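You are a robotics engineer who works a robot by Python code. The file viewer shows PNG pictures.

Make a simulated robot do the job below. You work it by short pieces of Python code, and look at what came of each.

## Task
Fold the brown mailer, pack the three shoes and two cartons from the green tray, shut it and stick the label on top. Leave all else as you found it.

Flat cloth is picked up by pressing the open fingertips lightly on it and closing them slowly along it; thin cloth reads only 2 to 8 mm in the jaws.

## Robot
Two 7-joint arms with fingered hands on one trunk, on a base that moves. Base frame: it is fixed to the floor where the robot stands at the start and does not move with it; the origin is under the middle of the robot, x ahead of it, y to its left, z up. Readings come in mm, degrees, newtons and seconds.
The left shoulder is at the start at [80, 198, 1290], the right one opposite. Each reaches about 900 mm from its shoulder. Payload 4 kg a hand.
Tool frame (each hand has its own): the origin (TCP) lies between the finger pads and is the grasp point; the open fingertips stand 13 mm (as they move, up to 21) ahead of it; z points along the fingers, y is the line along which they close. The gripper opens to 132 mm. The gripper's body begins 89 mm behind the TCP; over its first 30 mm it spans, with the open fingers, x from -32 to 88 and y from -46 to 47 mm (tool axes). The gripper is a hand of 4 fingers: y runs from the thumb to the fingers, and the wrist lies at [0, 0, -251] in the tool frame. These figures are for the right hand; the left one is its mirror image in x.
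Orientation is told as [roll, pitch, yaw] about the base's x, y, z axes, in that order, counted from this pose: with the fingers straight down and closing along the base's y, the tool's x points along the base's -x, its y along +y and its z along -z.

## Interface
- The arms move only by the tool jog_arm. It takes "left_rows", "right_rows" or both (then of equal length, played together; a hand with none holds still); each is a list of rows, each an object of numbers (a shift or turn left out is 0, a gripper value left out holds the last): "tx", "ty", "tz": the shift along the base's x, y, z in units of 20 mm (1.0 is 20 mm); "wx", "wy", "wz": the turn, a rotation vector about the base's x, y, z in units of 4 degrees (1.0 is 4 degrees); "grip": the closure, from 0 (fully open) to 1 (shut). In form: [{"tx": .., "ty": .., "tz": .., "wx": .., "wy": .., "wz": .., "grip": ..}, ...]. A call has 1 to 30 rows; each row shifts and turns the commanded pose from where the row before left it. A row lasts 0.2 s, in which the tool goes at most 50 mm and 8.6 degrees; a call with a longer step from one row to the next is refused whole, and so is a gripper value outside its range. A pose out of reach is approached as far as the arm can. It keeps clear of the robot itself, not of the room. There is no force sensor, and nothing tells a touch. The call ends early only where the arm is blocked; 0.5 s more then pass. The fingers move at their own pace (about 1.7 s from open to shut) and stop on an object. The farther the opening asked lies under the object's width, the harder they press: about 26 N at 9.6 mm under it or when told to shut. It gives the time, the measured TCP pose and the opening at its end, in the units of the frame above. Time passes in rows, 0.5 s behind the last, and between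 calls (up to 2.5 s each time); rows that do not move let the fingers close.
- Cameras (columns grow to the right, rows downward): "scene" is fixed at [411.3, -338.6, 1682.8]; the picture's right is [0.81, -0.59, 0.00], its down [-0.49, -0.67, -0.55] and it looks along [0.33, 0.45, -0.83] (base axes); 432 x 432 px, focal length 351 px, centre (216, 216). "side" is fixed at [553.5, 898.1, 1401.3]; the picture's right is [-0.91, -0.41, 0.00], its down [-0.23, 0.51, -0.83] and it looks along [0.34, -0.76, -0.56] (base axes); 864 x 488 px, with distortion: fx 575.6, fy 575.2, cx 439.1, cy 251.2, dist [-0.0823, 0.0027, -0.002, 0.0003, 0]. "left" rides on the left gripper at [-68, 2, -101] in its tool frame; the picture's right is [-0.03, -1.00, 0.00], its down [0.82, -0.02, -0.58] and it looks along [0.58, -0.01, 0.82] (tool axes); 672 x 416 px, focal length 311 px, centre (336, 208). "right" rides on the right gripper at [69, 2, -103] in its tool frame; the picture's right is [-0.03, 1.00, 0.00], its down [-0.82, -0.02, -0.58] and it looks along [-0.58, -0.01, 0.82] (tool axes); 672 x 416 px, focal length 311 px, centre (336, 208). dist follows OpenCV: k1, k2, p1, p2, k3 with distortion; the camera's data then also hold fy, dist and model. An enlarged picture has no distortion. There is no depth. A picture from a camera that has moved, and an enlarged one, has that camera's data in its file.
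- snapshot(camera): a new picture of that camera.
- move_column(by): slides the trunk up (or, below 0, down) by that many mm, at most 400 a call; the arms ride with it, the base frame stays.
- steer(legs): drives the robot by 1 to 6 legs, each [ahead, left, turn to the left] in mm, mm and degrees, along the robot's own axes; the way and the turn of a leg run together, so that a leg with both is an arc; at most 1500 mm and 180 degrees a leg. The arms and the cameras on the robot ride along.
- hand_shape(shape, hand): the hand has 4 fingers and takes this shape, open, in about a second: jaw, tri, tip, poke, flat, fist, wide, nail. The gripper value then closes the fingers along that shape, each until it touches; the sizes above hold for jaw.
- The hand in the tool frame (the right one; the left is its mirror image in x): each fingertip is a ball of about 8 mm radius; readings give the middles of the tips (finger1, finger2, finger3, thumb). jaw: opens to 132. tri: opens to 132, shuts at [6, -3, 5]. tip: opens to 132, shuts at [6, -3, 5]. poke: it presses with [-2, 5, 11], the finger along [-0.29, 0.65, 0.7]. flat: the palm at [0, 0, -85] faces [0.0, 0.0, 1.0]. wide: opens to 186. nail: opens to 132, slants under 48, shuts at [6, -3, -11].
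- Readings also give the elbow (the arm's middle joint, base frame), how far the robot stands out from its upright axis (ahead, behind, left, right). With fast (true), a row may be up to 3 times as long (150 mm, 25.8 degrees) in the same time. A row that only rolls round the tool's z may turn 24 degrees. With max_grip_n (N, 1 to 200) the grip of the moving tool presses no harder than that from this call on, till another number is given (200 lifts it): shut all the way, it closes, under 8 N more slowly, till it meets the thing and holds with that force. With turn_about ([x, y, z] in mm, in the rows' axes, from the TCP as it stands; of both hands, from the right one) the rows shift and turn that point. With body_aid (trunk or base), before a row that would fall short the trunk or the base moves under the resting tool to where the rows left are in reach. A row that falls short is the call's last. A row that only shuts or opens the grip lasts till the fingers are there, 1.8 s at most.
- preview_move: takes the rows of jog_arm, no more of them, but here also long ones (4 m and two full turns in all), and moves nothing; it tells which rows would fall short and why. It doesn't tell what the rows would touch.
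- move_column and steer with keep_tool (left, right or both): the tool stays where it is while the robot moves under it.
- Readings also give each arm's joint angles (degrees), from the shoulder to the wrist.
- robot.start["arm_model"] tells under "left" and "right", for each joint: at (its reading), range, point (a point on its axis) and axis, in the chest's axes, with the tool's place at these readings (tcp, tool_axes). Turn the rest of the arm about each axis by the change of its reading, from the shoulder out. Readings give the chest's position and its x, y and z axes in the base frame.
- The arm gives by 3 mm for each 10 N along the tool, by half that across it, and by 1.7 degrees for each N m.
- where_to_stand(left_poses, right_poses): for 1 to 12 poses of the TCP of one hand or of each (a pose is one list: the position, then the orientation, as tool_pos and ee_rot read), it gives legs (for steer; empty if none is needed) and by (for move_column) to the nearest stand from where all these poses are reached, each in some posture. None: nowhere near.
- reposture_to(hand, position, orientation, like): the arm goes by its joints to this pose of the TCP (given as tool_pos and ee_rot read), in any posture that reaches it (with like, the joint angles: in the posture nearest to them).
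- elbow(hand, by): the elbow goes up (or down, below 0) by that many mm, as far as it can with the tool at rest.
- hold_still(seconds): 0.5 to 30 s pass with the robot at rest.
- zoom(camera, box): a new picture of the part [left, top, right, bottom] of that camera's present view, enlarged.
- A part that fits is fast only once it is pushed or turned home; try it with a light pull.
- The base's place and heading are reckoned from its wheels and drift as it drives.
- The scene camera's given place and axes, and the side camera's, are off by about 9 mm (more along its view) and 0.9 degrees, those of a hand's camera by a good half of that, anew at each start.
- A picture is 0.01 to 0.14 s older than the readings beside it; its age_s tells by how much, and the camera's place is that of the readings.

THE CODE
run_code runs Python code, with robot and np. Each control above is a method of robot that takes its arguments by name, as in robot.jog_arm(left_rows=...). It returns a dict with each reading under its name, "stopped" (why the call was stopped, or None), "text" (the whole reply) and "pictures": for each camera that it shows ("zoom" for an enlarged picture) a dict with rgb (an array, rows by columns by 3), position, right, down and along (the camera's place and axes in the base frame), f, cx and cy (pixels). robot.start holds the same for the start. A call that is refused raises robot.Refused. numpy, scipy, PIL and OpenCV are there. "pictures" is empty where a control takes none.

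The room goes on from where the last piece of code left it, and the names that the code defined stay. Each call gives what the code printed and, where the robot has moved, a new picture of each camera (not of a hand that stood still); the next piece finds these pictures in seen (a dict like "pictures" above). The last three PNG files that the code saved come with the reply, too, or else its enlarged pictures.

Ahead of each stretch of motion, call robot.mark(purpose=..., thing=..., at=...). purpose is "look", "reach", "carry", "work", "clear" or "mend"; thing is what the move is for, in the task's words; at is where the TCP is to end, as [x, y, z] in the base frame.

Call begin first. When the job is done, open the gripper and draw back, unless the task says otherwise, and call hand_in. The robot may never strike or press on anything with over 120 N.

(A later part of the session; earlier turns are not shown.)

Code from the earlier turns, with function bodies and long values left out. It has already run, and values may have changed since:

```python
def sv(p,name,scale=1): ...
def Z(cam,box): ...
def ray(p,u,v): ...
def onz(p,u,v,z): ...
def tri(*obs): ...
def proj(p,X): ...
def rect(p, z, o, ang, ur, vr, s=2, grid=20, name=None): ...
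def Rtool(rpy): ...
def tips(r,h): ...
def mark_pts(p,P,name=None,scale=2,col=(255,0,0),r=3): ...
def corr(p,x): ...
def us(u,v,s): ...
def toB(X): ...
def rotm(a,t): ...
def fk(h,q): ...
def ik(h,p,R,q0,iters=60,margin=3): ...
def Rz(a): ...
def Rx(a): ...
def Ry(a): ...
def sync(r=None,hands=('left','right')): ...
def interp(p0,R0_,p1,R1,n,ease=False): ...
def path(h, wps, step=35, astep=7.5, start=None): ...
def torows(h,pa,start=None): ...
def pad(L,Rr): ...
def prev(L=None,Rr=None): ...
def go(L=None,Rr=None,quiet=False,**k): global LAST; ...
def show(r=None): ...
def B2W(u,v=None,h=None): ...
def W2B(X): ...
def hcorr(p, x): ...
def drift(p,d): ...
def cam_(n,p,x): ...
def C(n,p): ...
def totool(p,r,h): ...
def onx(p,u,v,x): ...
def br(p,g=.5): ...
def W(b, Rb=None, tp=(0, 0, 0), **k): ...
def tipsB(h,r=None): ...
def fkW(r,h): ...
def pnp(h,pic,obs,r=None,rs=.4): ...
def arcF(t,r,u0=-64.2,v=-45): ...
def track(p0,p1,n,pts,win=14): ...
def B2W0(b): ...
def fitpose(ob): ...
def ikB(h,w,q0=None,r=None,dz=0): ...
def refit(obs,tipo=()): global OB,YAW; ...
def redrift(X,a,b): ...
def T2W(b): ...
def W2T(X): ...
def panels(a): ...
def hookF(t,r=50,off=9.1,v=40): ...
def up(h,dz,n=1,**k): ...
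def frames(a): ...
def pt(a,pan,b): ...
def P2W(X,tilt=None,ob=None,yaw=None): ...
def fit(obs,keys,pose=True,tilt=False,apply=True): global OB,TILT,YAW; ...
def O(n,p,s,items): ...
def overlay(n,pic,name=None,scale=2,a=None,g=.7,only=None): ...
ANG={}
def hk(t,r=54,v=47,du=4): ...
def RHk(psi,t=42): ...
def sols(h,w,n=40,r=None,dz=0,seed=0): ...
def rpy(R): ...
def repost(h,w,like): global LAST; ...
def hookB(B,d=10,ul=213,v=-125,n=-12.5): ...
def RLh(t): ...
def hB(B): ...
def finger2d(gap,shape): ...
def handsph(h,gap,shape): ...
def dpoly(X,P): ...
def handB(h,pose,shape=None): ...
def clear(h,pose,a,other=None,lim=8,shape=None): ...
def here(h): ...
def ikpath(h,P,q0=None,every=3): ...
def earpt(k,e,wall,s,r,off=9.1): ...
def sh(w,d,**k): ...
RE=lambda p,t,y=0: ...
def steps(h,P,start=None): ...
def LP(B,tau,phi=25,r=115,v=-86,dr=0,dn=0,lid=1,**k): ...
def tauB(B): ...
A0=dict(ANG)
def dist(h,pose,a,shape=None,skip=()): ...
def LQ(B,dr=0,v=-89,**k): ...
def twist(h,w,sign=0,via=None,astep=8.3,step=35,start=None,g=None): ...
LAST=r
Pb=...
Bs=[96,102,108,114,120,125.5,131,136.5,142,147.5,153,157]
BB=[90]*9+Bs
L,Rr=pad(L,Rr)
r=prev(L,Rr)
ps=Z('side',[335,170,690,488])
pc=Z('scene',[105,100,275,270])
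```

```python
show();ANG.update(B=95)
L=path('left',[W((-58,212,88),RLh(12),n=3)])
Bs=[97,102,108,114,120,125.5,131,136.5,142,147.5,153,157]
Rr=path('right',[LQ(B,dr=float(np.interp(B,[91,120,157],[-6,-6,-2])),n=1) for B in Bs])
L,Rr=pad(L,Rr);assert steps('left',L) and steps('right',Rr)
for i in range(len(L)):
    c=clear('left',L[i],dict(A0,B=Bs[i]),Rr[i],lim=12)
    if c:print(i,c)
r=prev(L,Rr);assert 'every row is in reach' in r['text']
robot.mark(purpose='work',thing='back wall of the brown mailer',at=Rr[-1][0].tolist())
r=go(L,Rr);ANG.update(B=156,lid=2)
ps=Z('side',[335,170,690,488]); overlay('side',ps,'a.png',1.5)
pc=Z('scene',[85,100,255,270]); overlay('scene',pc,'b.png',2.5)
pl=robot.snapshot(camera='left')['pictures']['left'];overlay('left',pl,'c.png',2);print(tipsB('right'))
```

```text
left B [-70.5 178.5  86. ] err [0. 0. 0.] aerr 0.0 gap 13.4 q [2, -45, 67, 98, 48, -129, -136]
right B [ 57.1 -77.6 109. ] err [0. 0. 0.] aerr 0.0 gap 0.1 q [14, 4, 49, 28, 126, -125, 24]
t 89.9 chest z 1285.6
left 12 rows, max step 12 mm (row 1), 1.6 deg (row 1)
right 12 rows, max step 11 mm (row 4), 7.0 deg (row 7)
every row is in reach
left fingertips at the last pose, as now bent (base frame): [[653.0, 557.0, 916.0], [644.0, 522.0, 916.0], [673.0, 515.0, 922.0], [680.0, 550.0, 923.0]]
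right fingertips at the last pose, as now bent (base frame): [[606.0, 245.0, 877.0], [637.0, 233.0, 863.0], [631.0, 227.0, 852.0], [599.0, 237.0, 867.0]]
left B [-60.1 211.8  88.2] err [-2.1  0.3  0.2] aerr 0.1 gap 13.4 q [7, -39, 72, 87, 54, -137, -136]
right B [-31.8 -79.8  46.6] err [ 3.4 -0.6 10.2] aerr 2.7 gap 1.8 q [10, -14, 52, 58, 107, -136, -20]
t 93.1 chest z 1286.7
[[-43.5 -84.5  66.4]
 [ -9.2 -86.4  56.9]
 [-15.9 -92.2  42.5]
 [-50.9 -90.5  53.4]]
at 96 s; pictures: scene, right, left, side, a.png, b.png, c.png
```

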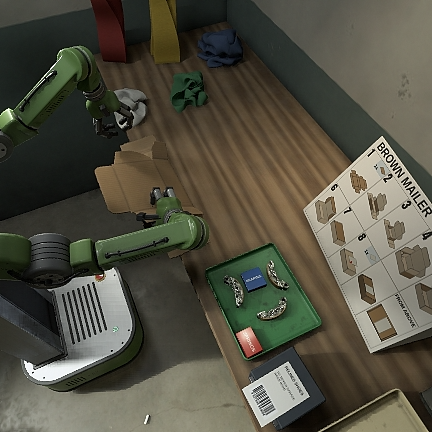

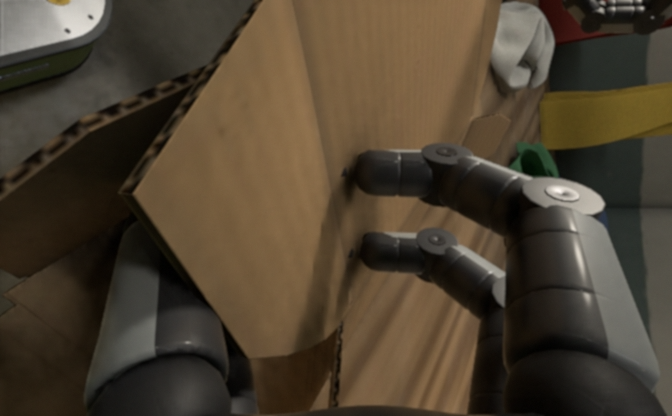

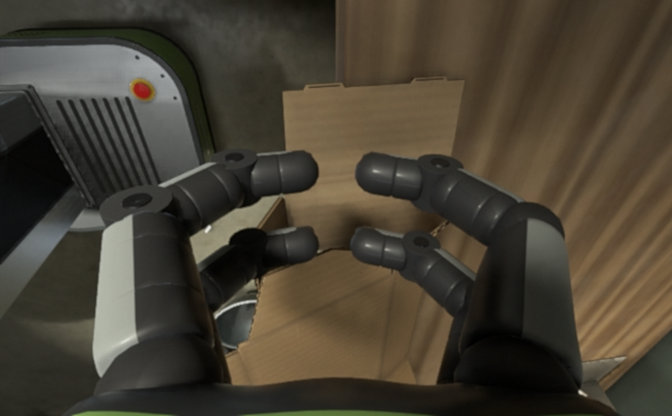

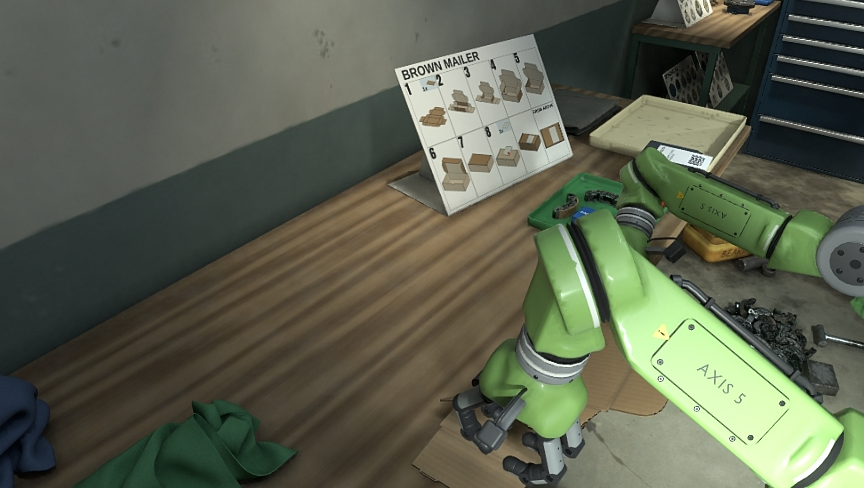

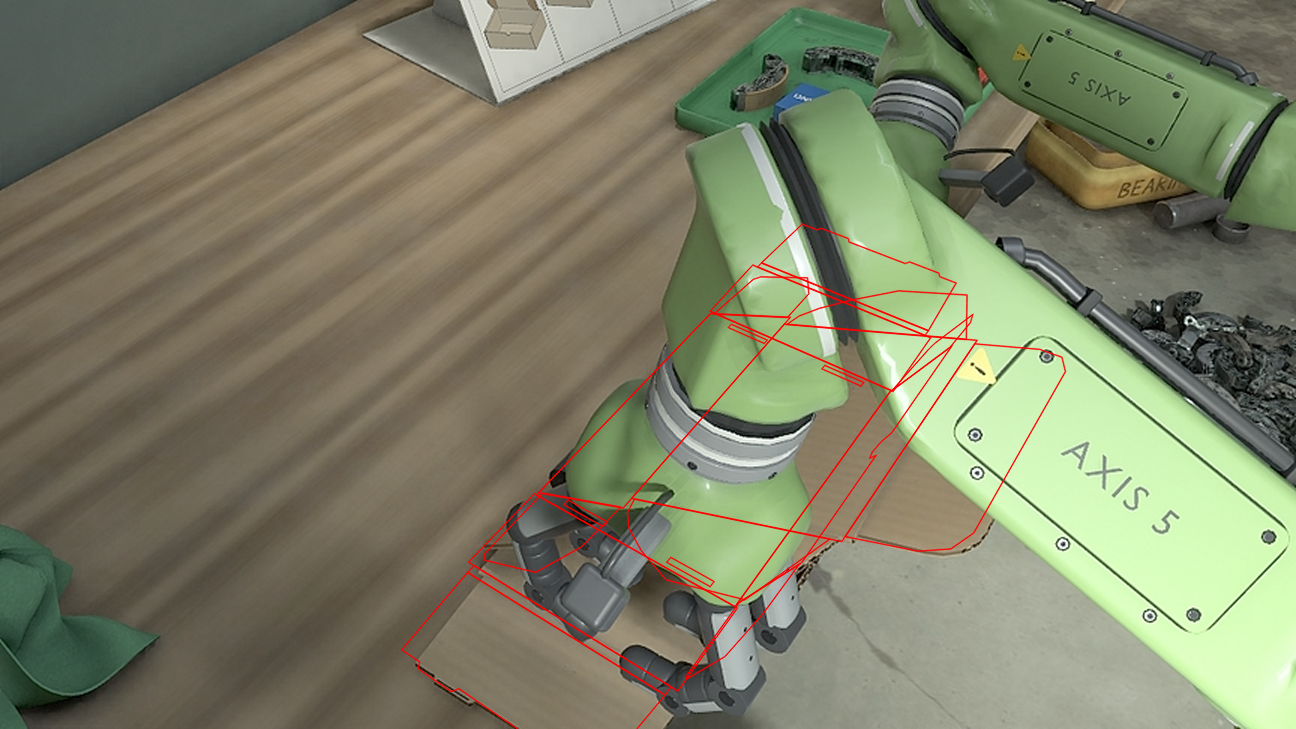

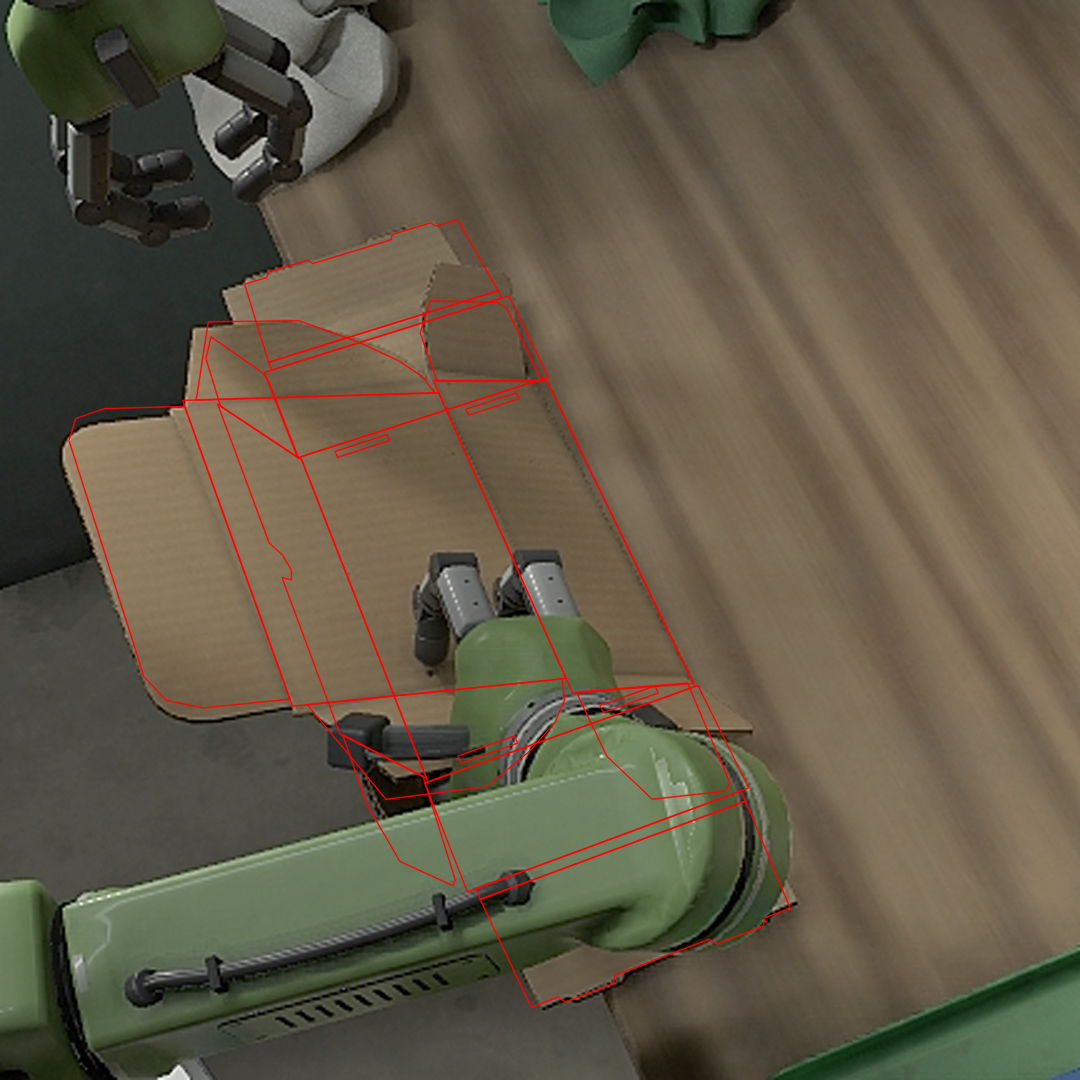

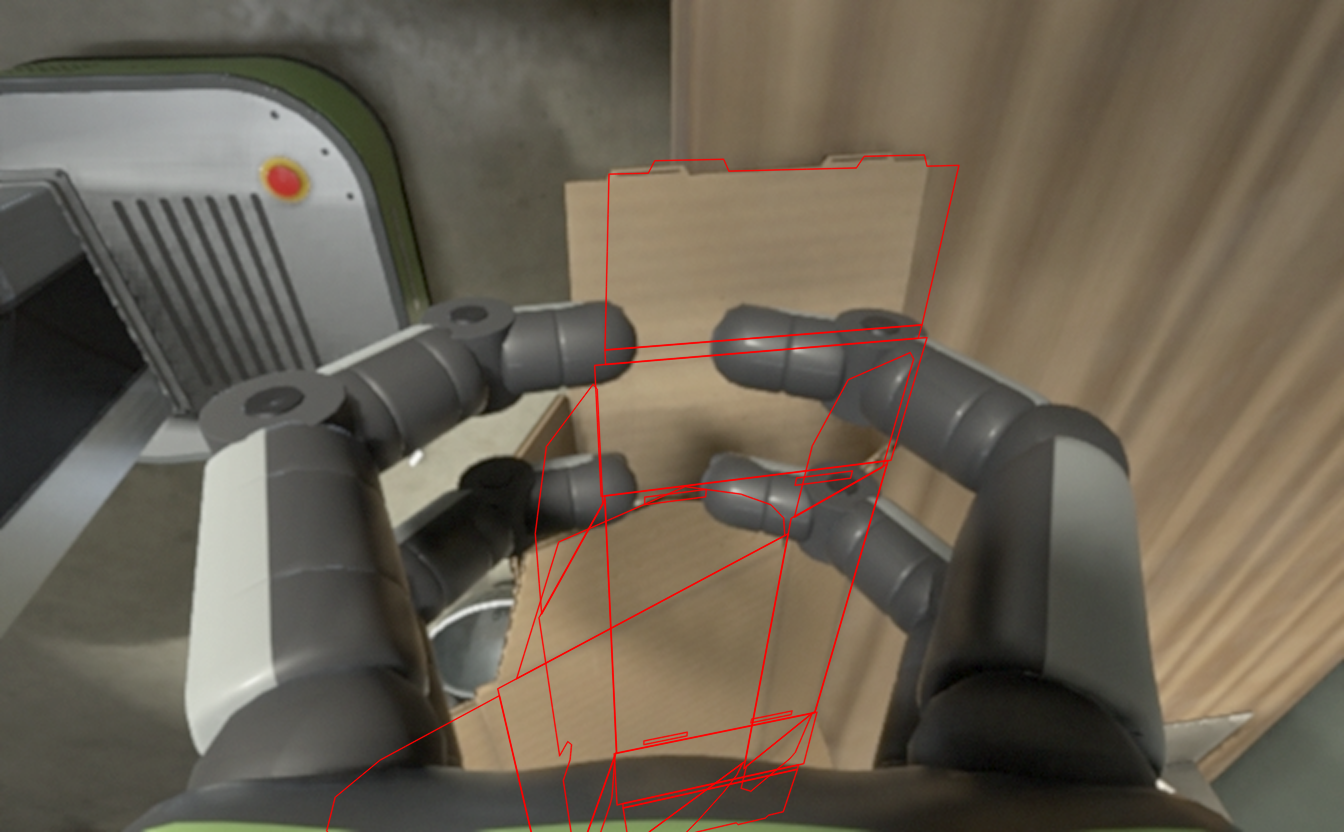

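```python
print(LAST['right_fingertips'])
pr=robot.snapshot(camera='right')['pictures']['right'];sv(br(pr,.6),'a.png',2)
pc2=Z('scene',[135,125,215,205]);sv(br(pc2),'b.png',2.5)
pl2=Z('left',[200,160,480,416]);sv(br(pl2),'c.png',1.8);print(pc2['rgb'].shape,pl2['rgb'].shape)
```

```text
[[17.2, 8.7, -13.5], [-18.4, 11.7, -13.7], [-17.5, -4.7, -9.8], [19.1, -7.0, -10.4]]
(432, 432, 3) (416, 672, 3)
at 96 s; pictures: a.png, b.png, c.png
```

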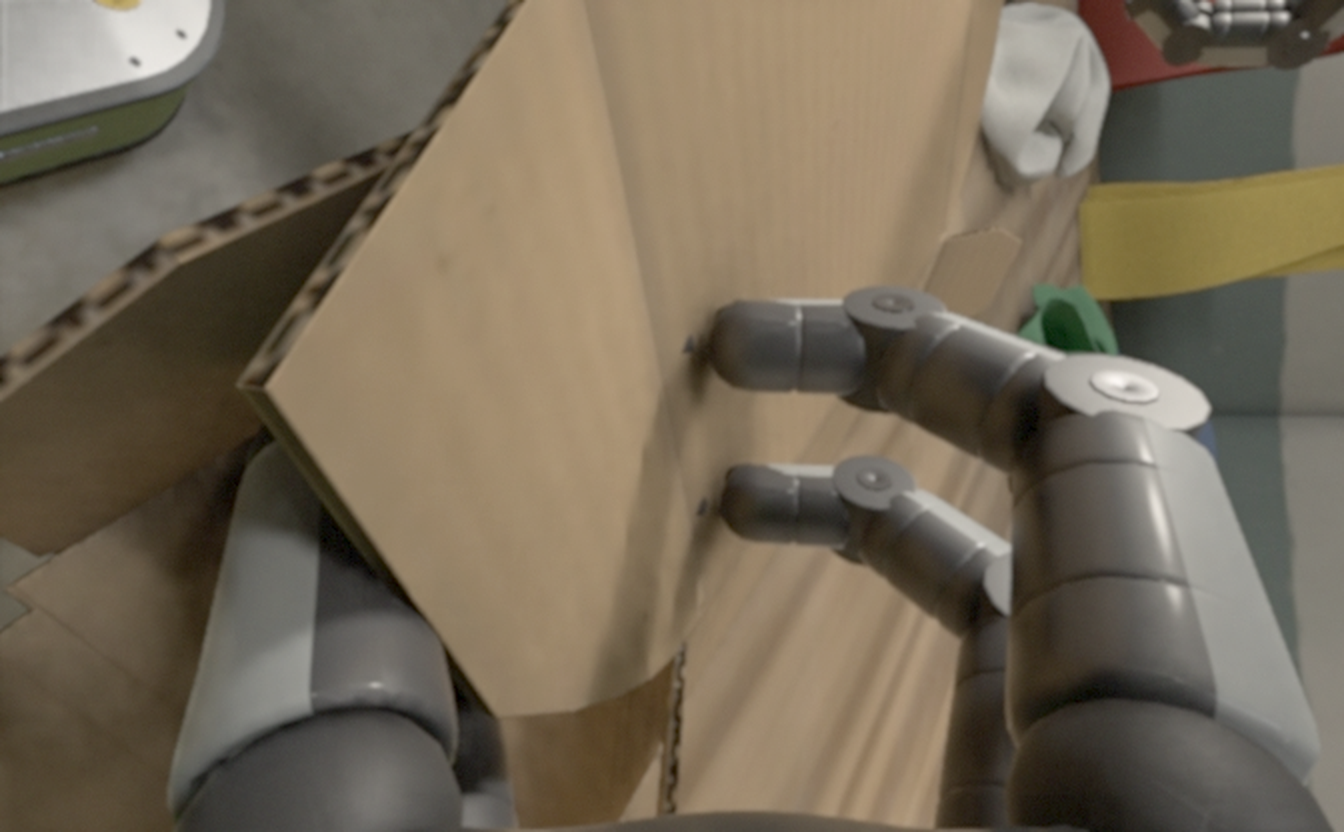

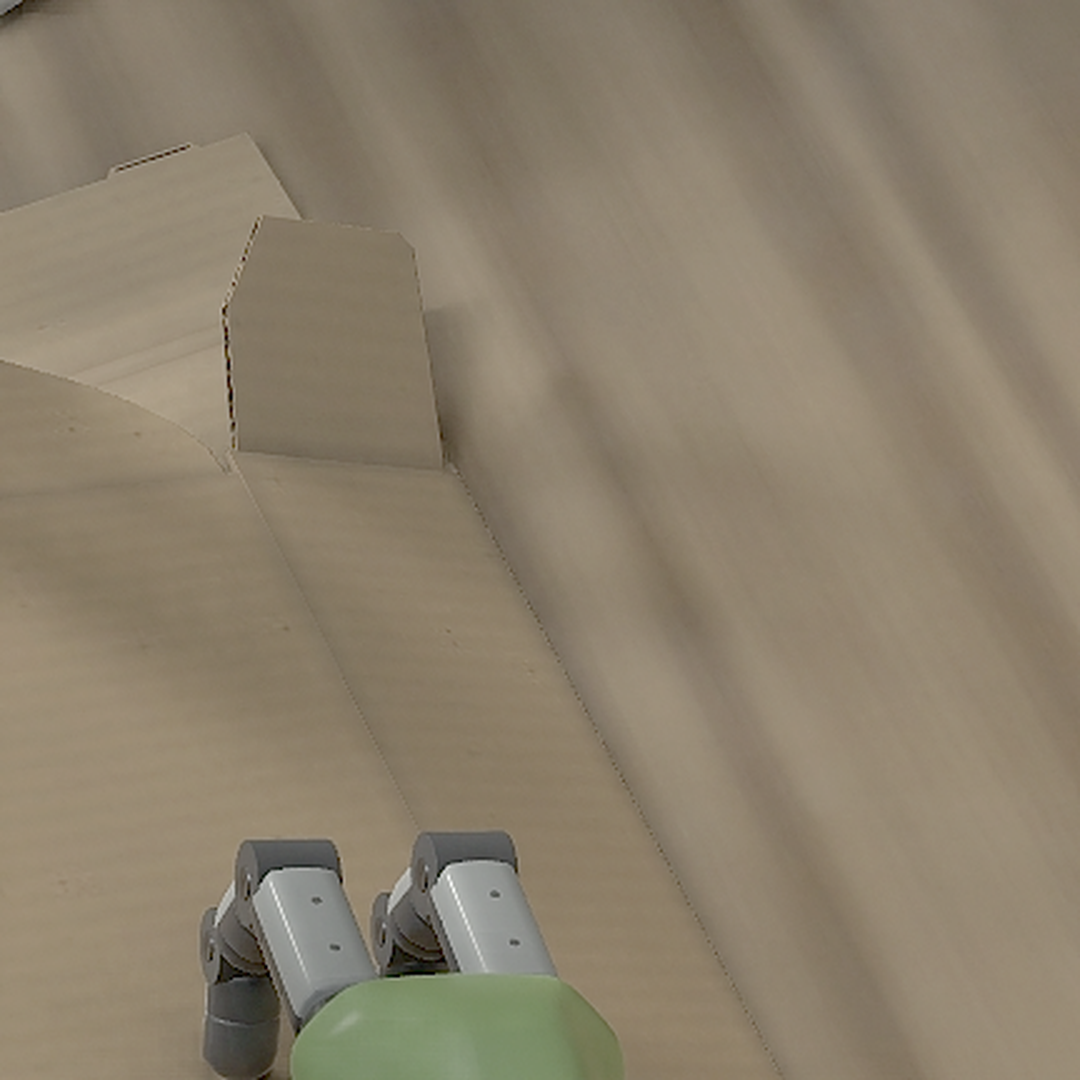

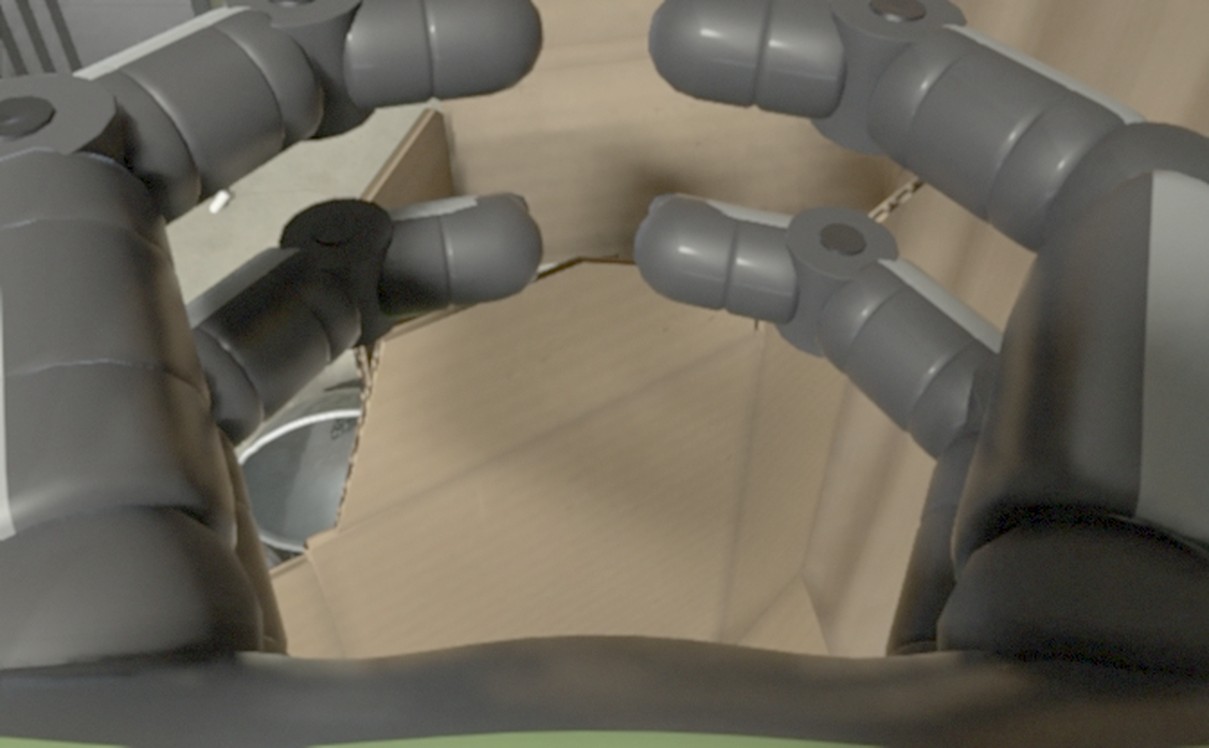

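```python
ob=O('scene',pc2,2.5,[('eBL','earLb',(262,215)),('eBL',(124.5,141),(226,310)),('B',(127,104.5),(235,450)),('B',(69,104.5),(442,468)),('IL','Lin_b',(246,133)),('lid',(129,96),(236,472))])
ob+=O('scene',pc,2.5,[('IL','Lin_f',(222,291)),('IR','Rin_f',(533,1006)),('IR','Rin_b',(797,904)),('dL','lidL',(193,328)),('T',(257.5,92),(172,415)),('T',(257.5,-92),(293,712)),('eBR',(69,-162),(752,728)),('B',(69,-104.5),(690,683))])
ob+=O('left',pl,2,[('IL','Lin_f',(566,183)),('IL','Lin_b',(927,157))])
ob+=O('left',pl2,1.8,[('dL','lidL',(385,342)),('dL',(186,150.2),(580,260)),('lid',(257.5,96),(308,545))])
ob+=O('right',pr,2,[('dR','lidR',(268,387)),('dR',(186,-150.2),(498,715)),('eBL','earLb',(945,238))])
ANG.update(eBL=-25,eBR=-25,dR=-5,lid=10,B=148)
fit(ob,['B','lid','eBL','eBR','dR','dL','T'],tilt=True,apply=False)
fit(ob,['B','lid','eBL','eBR','dR','dL','T'],tilt=False)
overlay('scene',pc,'b.png',2.5);overlay('right',pr,'a.png',2)
p,R=np.array(LAST['right_tool_pos']),Rtool(LAST['right_ee_rot'])
print(clear('right',(p,R,1-2/132),ANG,lim=10))
```

```text
T [28.1  1.5] yaw-T 1.0 tilt [ 0.3  0.7 -0.4] {'B': 146.5, 'lid': 17.1, 'eBL': -22.8, 'eBR': -26.4, 'dR': -10.1, 'dL': -0.6, 'T': -65.6}
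res [ 3.5  2.1  0.6  2.2  0.5  0.4  0.6  2.8  1.3  1.1  1.5  1.6  0.5  3.5  0.6  1.   1.1  1.7  0.7  1.   1.4 41. ]
T [28.2  1.1] yaw-T 1.0 tilt [ 0.  0. -0.] {'B': 146.2, 'lid': 16.9, 'eBL': -22.9, 'eBR': -25.4, 'dR': -9.3, 'dL': -0.7, 'T': -34.5}
res [ 3.5  2.2  0.7  1.9  0.7  0.4  0.9  2.8  1.8  1.1  1.5  2.1  0.3  3.6  0.7  1.4  1.   1.6  0.5  0.7  1.2 41.3]
['lid:ball-c -6', 'dR:ball-o -4']
at 96 s; pictures: b.png, a.png
```

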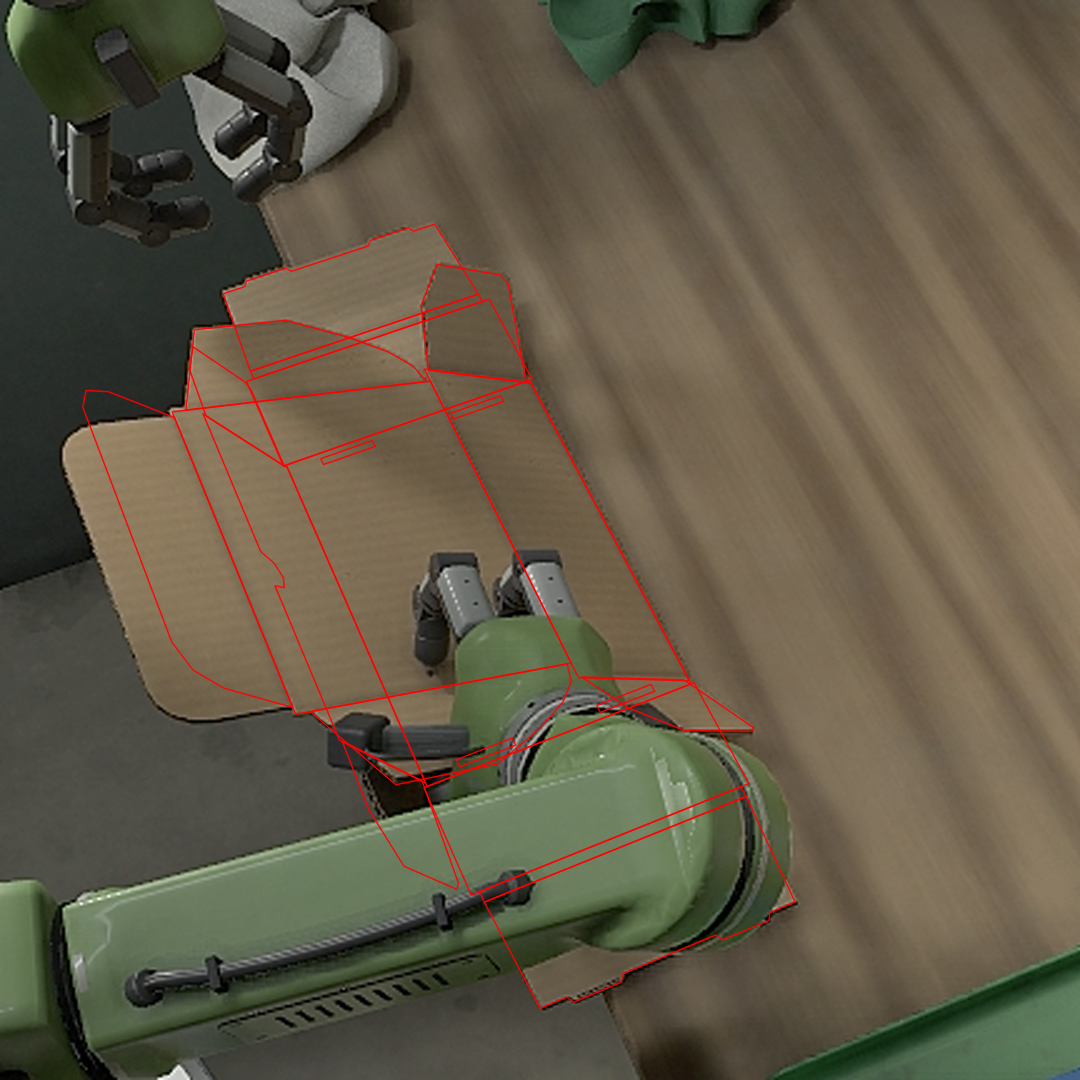

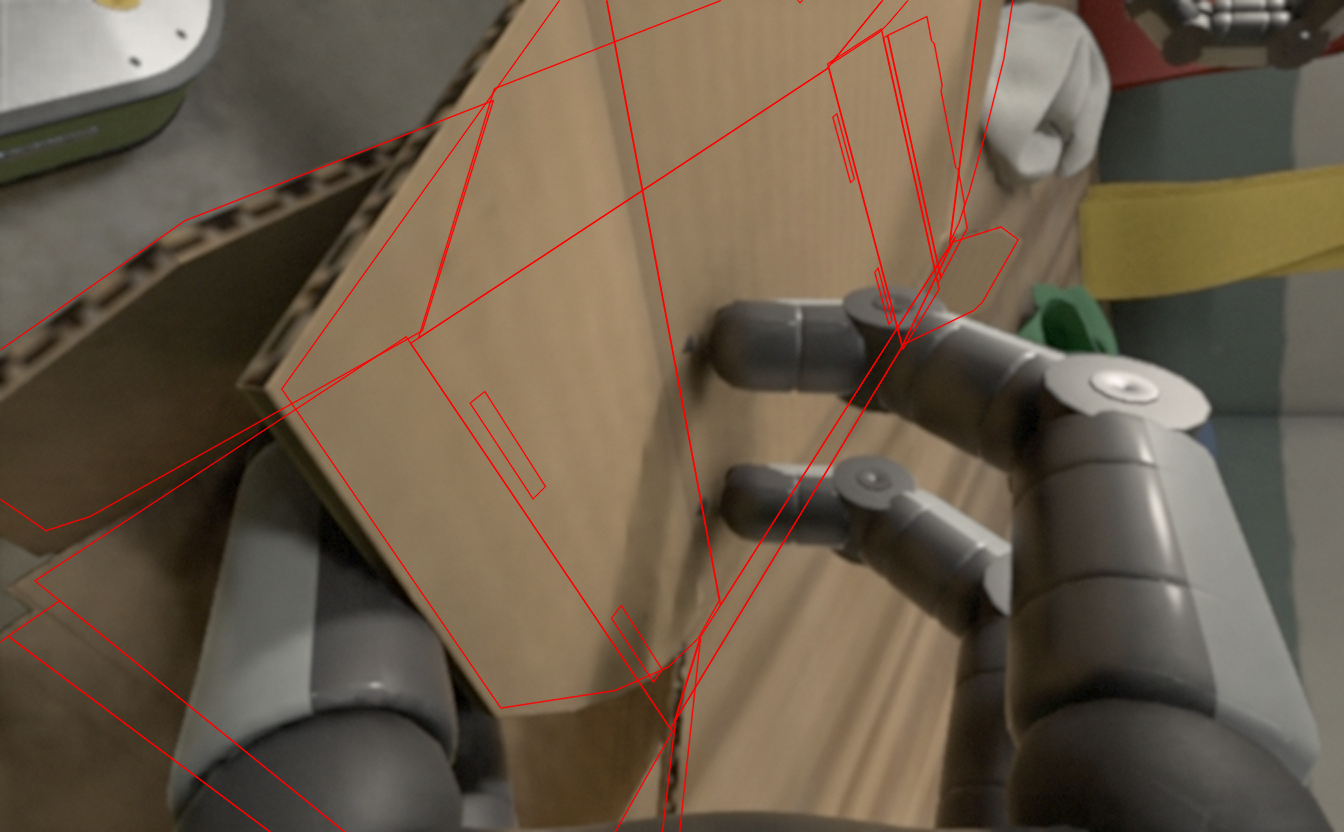

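```python
ANG['T']=0
c=tipsB('right').mean(0);lc_=np.linalg.inv(frames(ANG)['lid'])@np.r_[c,1];print('pinch in lid coords',lc_[:3])
r_=lc_[0]-66;v_=lc_[1]
def LR(B,lid,dr=0,**k): return LP(B,float(np.interp(B+lid,[31,76,119,159],[-32,0,0,36])),6,r_,v_,dr,lid=lid,**k)
seq=[(146,8),(142,7),(137,6.5),(132,6),(127,5.5),(121,5),(114,5),(107,4.5),(100,4),(93,4),(86,4),(80,4),(76,4)]
Rr=path('right',[LR(B,l,-1.5,n=1) for B,l in seq]+[dict(n=1),dict(n=2,g=1-34/132)])
for q in Rr[:3]:print(W2B(q[0]))
assert steps('right',Rr)
r=prev(None,Rr);assert 'every row is in reach' in r['text']
robot.mark(purpose='work',thing='back wall of the brown mailer',at=Rr[-1][0].tolist())
r=go(None,Rr);ANG.update(B=76,lid=4,eBL=-8,eBR=-8,dR=-2)
ps=Z('side',[335,170,690,488]); overlay('side',ps,'a.png',1.5)
pc=Z('scene',[105,100,275,270]); overlay('scene',pc,'b.png',2.5)
pr=robot.snapshot(camera='right')['pictures']['right'];overlay('right',pr,'c.png',2);print(tipsB('right'))
```

```text
pinch in lid coords [174.4 -87.5  -4.6]
[-27.3 -78.1  50. ]
[-23.  -77.7  57.7]
[-17.  -77.3  66.2]
right 16 rows, max step 15 mm (row 0), 8.9 deg (row 6)
Traceback (most recent call last):
  File "code86", line 8, in <module>
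    assert steps('right',Rr)
           ~~~~~^^^^^^^^^^^^
AssertionError
at 96 s; pictures: none, as the robot has not moved
```

```python
seq=[(146,9),(142.5,7.5),(138,6.5),(133,6),(128,5.5),(123,5),(117.5,5),(111,4.5),(104,4.5),(97,4),(90,4),(83,4),(76,4)]
Rr=path('right',[LR(B,l,-1.5,n=1) for B,l in seq]+[dict(n=1),dict(n=2,g=1-34/132)])
assert steps('right',Rr)
r=prev(None,Rr);assert 'every row is in reach' in r['text']
robot.mark(purpose='work',thing='back wall of the brown mailer',at=Rr[-1][0].tolist())
r=go(None,Rr);ANG.update(B=76,lid=4,eBL=-8,eBR=-8,dR=-2)
ps=Z('side',[335,170,690,488]); overlay('side',ps,'a.png',1.5)
pc=Z('scene',[105,100,275,270]); overlay('scene',pc,'b.png',2.5)
pr=robot.snapshot(camera='right')['pictures']['right'];overlay('right',pr,'c.png',2);print(tipsB('right'))
```

```text
right 16 rows, max step 14 mm (row 0), 7.5 deg (row 9)
every row is in reach
right fingertips at the last pose, as now bent (base frame): [[747.0, 208.0, 942.0], [743.0, 205.0, 906.0], [727.0, 212.0, 909.0], [732.0, 215.0, 946.0]]
left B [-47.1 214.   87.4] err [-0.7  0.5 -0.6] aerr 0.1 gap 13.4 q [7, -40, 73, 87, 54, -138, -136]
right B [ 86.7 -79.  104.8] err [-2.4 -2.   0.4] aerr 0.4 gap 31.4 q [13, 20, 40, 15, 125, -127, 37]
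t 101.6 chest z 1283.8
[[114.6 -88.1 119.7]
 [108.  -91.4  84.1]
 [ 59.7 -90.7  93. ]
 [ 65.  -86.9 128. ]]
at 102 s; pictures: scene, right, side, a.png, b.png, c.png
```

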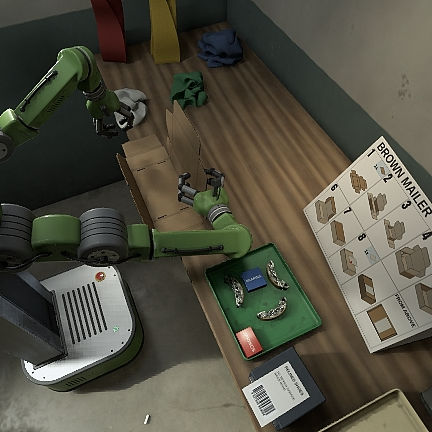

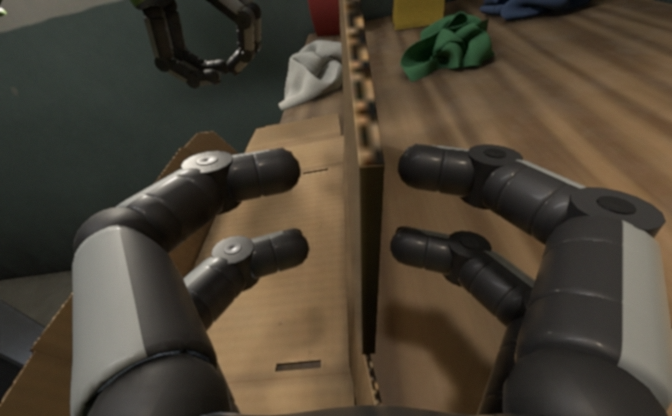

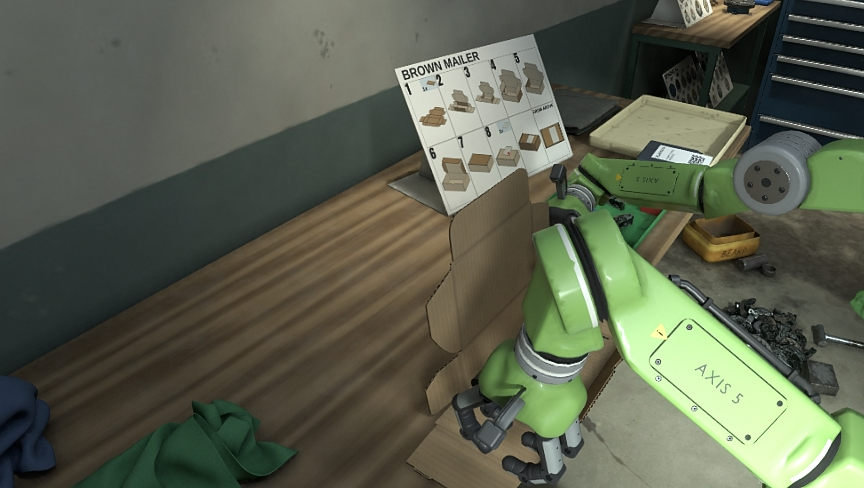

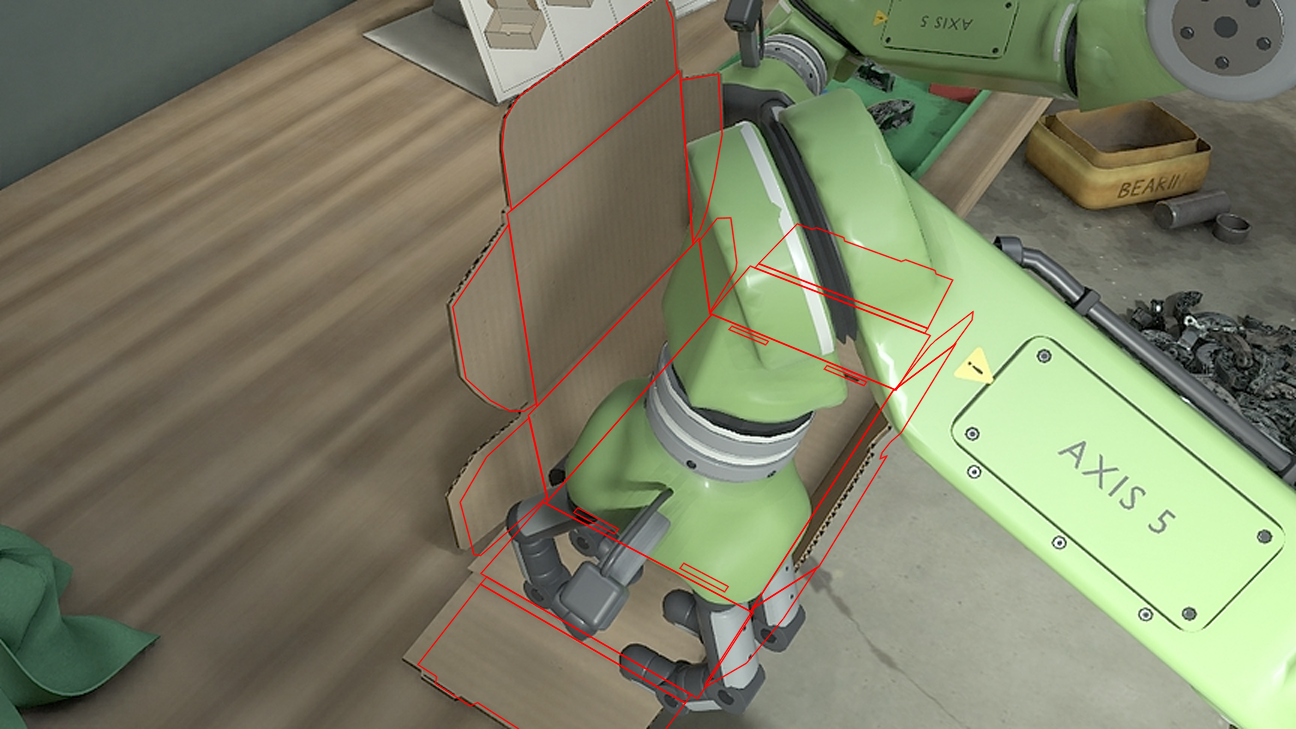

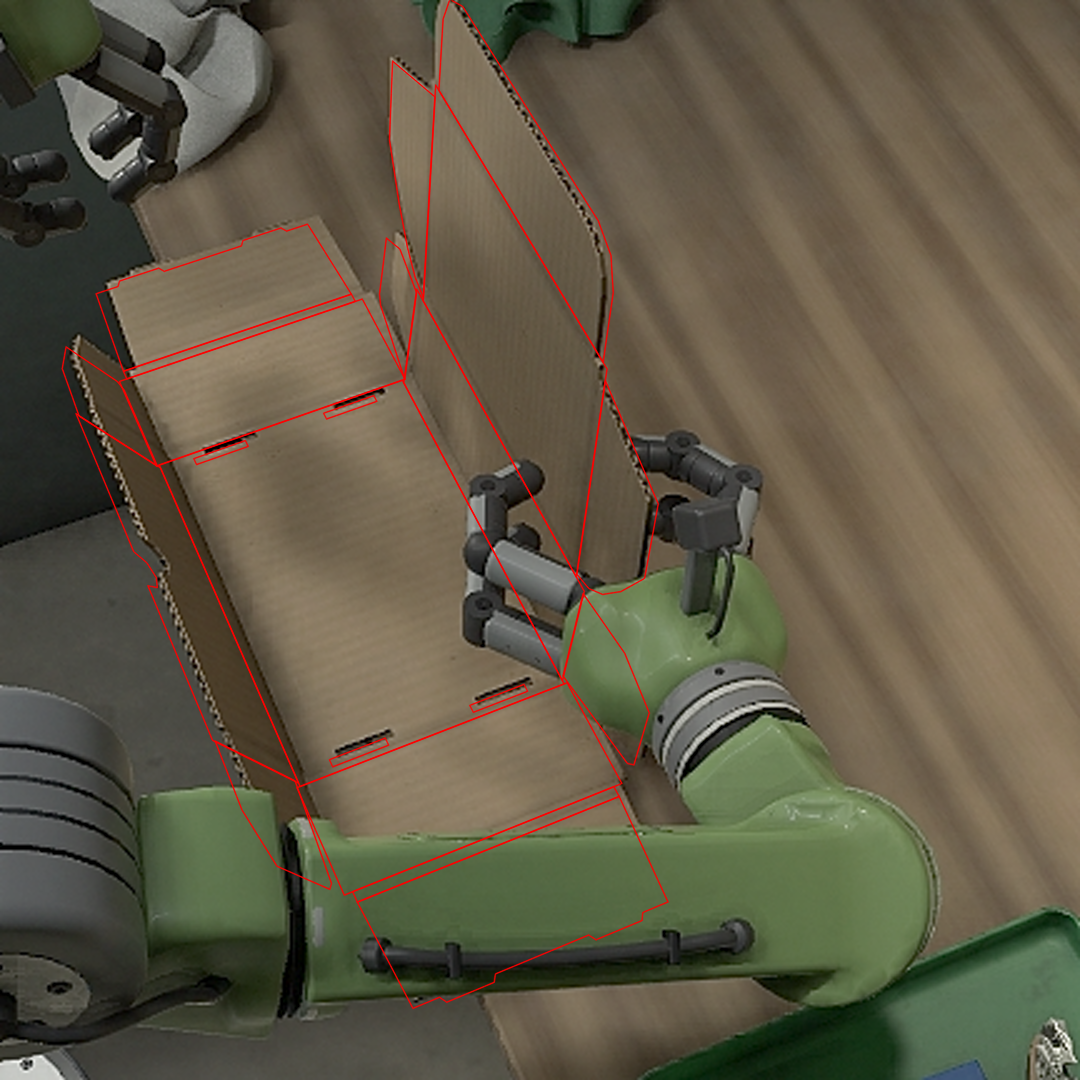

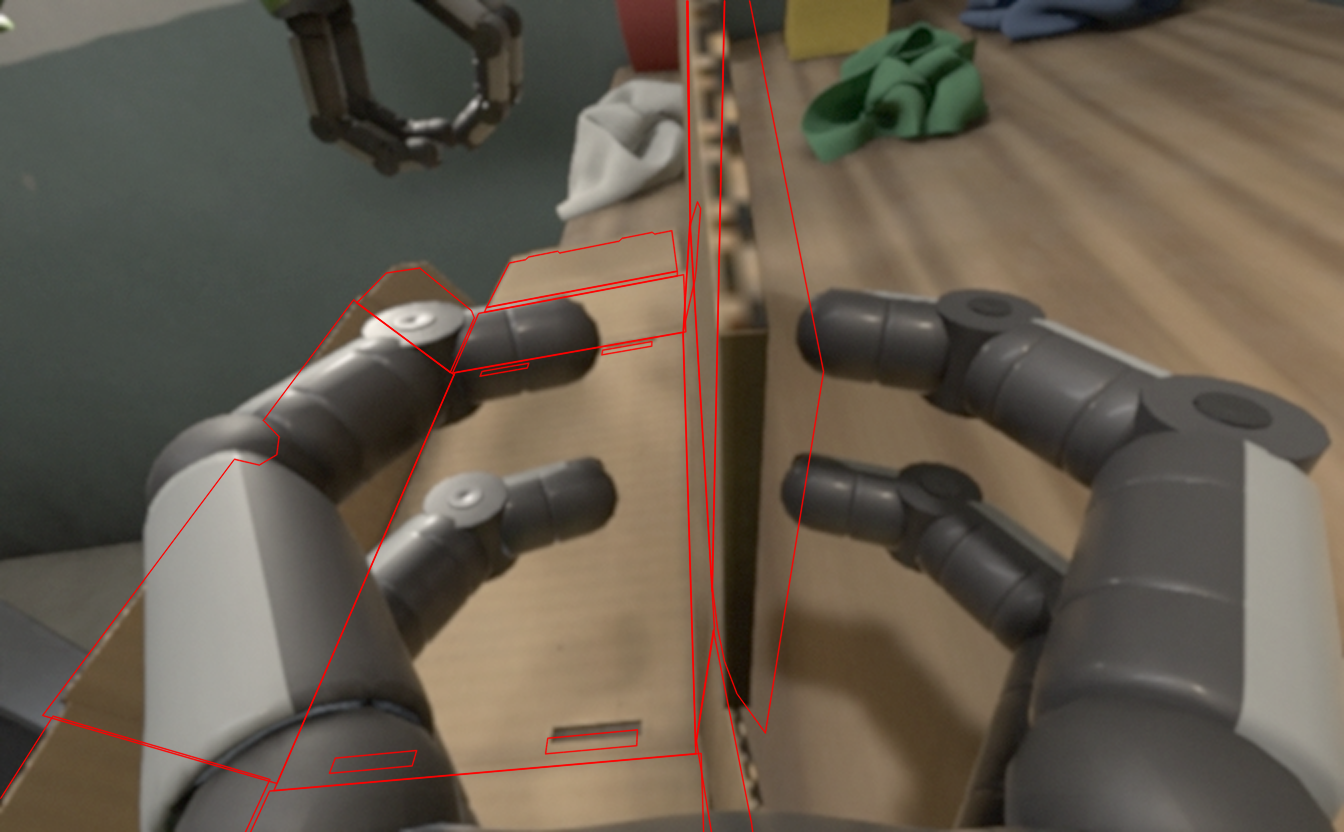

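```python
ob=O('scene',pc,2.5,[('base','slotLf',(229,443)),('base','slotLb',(359,398)),('base','slotRf',(364,742)),('base','slotRb',(503,690)),('IL','Lin_f',(106,285)),('IL','Lin_b',(318,216)),('eFL','earLf',(78,337)),('dL','lidL',(392,59)),('eBL','earLb',(399,233)),('dR','lidR',(652,497))])
ob+=O('side',ps,1.5,[('IL','Lin_b',(404,659)),('dL','lidL',(448,305)),('eBL','earLb',(446,494)),('dR','lidR',(720,73)),('T',(257.5,92),(505,210)),('lid',(129,96),(531,406))])
ob+=O('right',pr,2,[('base','slotRb',(597,729)),('dR','lidR',(743,330))])
fit(ob,['B','lid','eBL','dR','dL','F'])
overlay('scene',pc,'b.png',2.5);overlay('side',ps,'a.png',1.5);
```

```text
T [32.8  4.1] yaw-T 0.4 tilt [-0. -0.  0.] {'B': 78.9, 'lid': 0.8, 'eBL': -12.3, 'dR': 0.5, 'dL': 1.5, 'F': 62.3}
res [0.1 0.7 0.7 0.2 0.6 0.2 0.6 1.6 1.3 1.6 0.4 0.6 1.3 0.8 0.7 0.4 2.  1.6]
at 102 s; pictures: b.png, a.png
```

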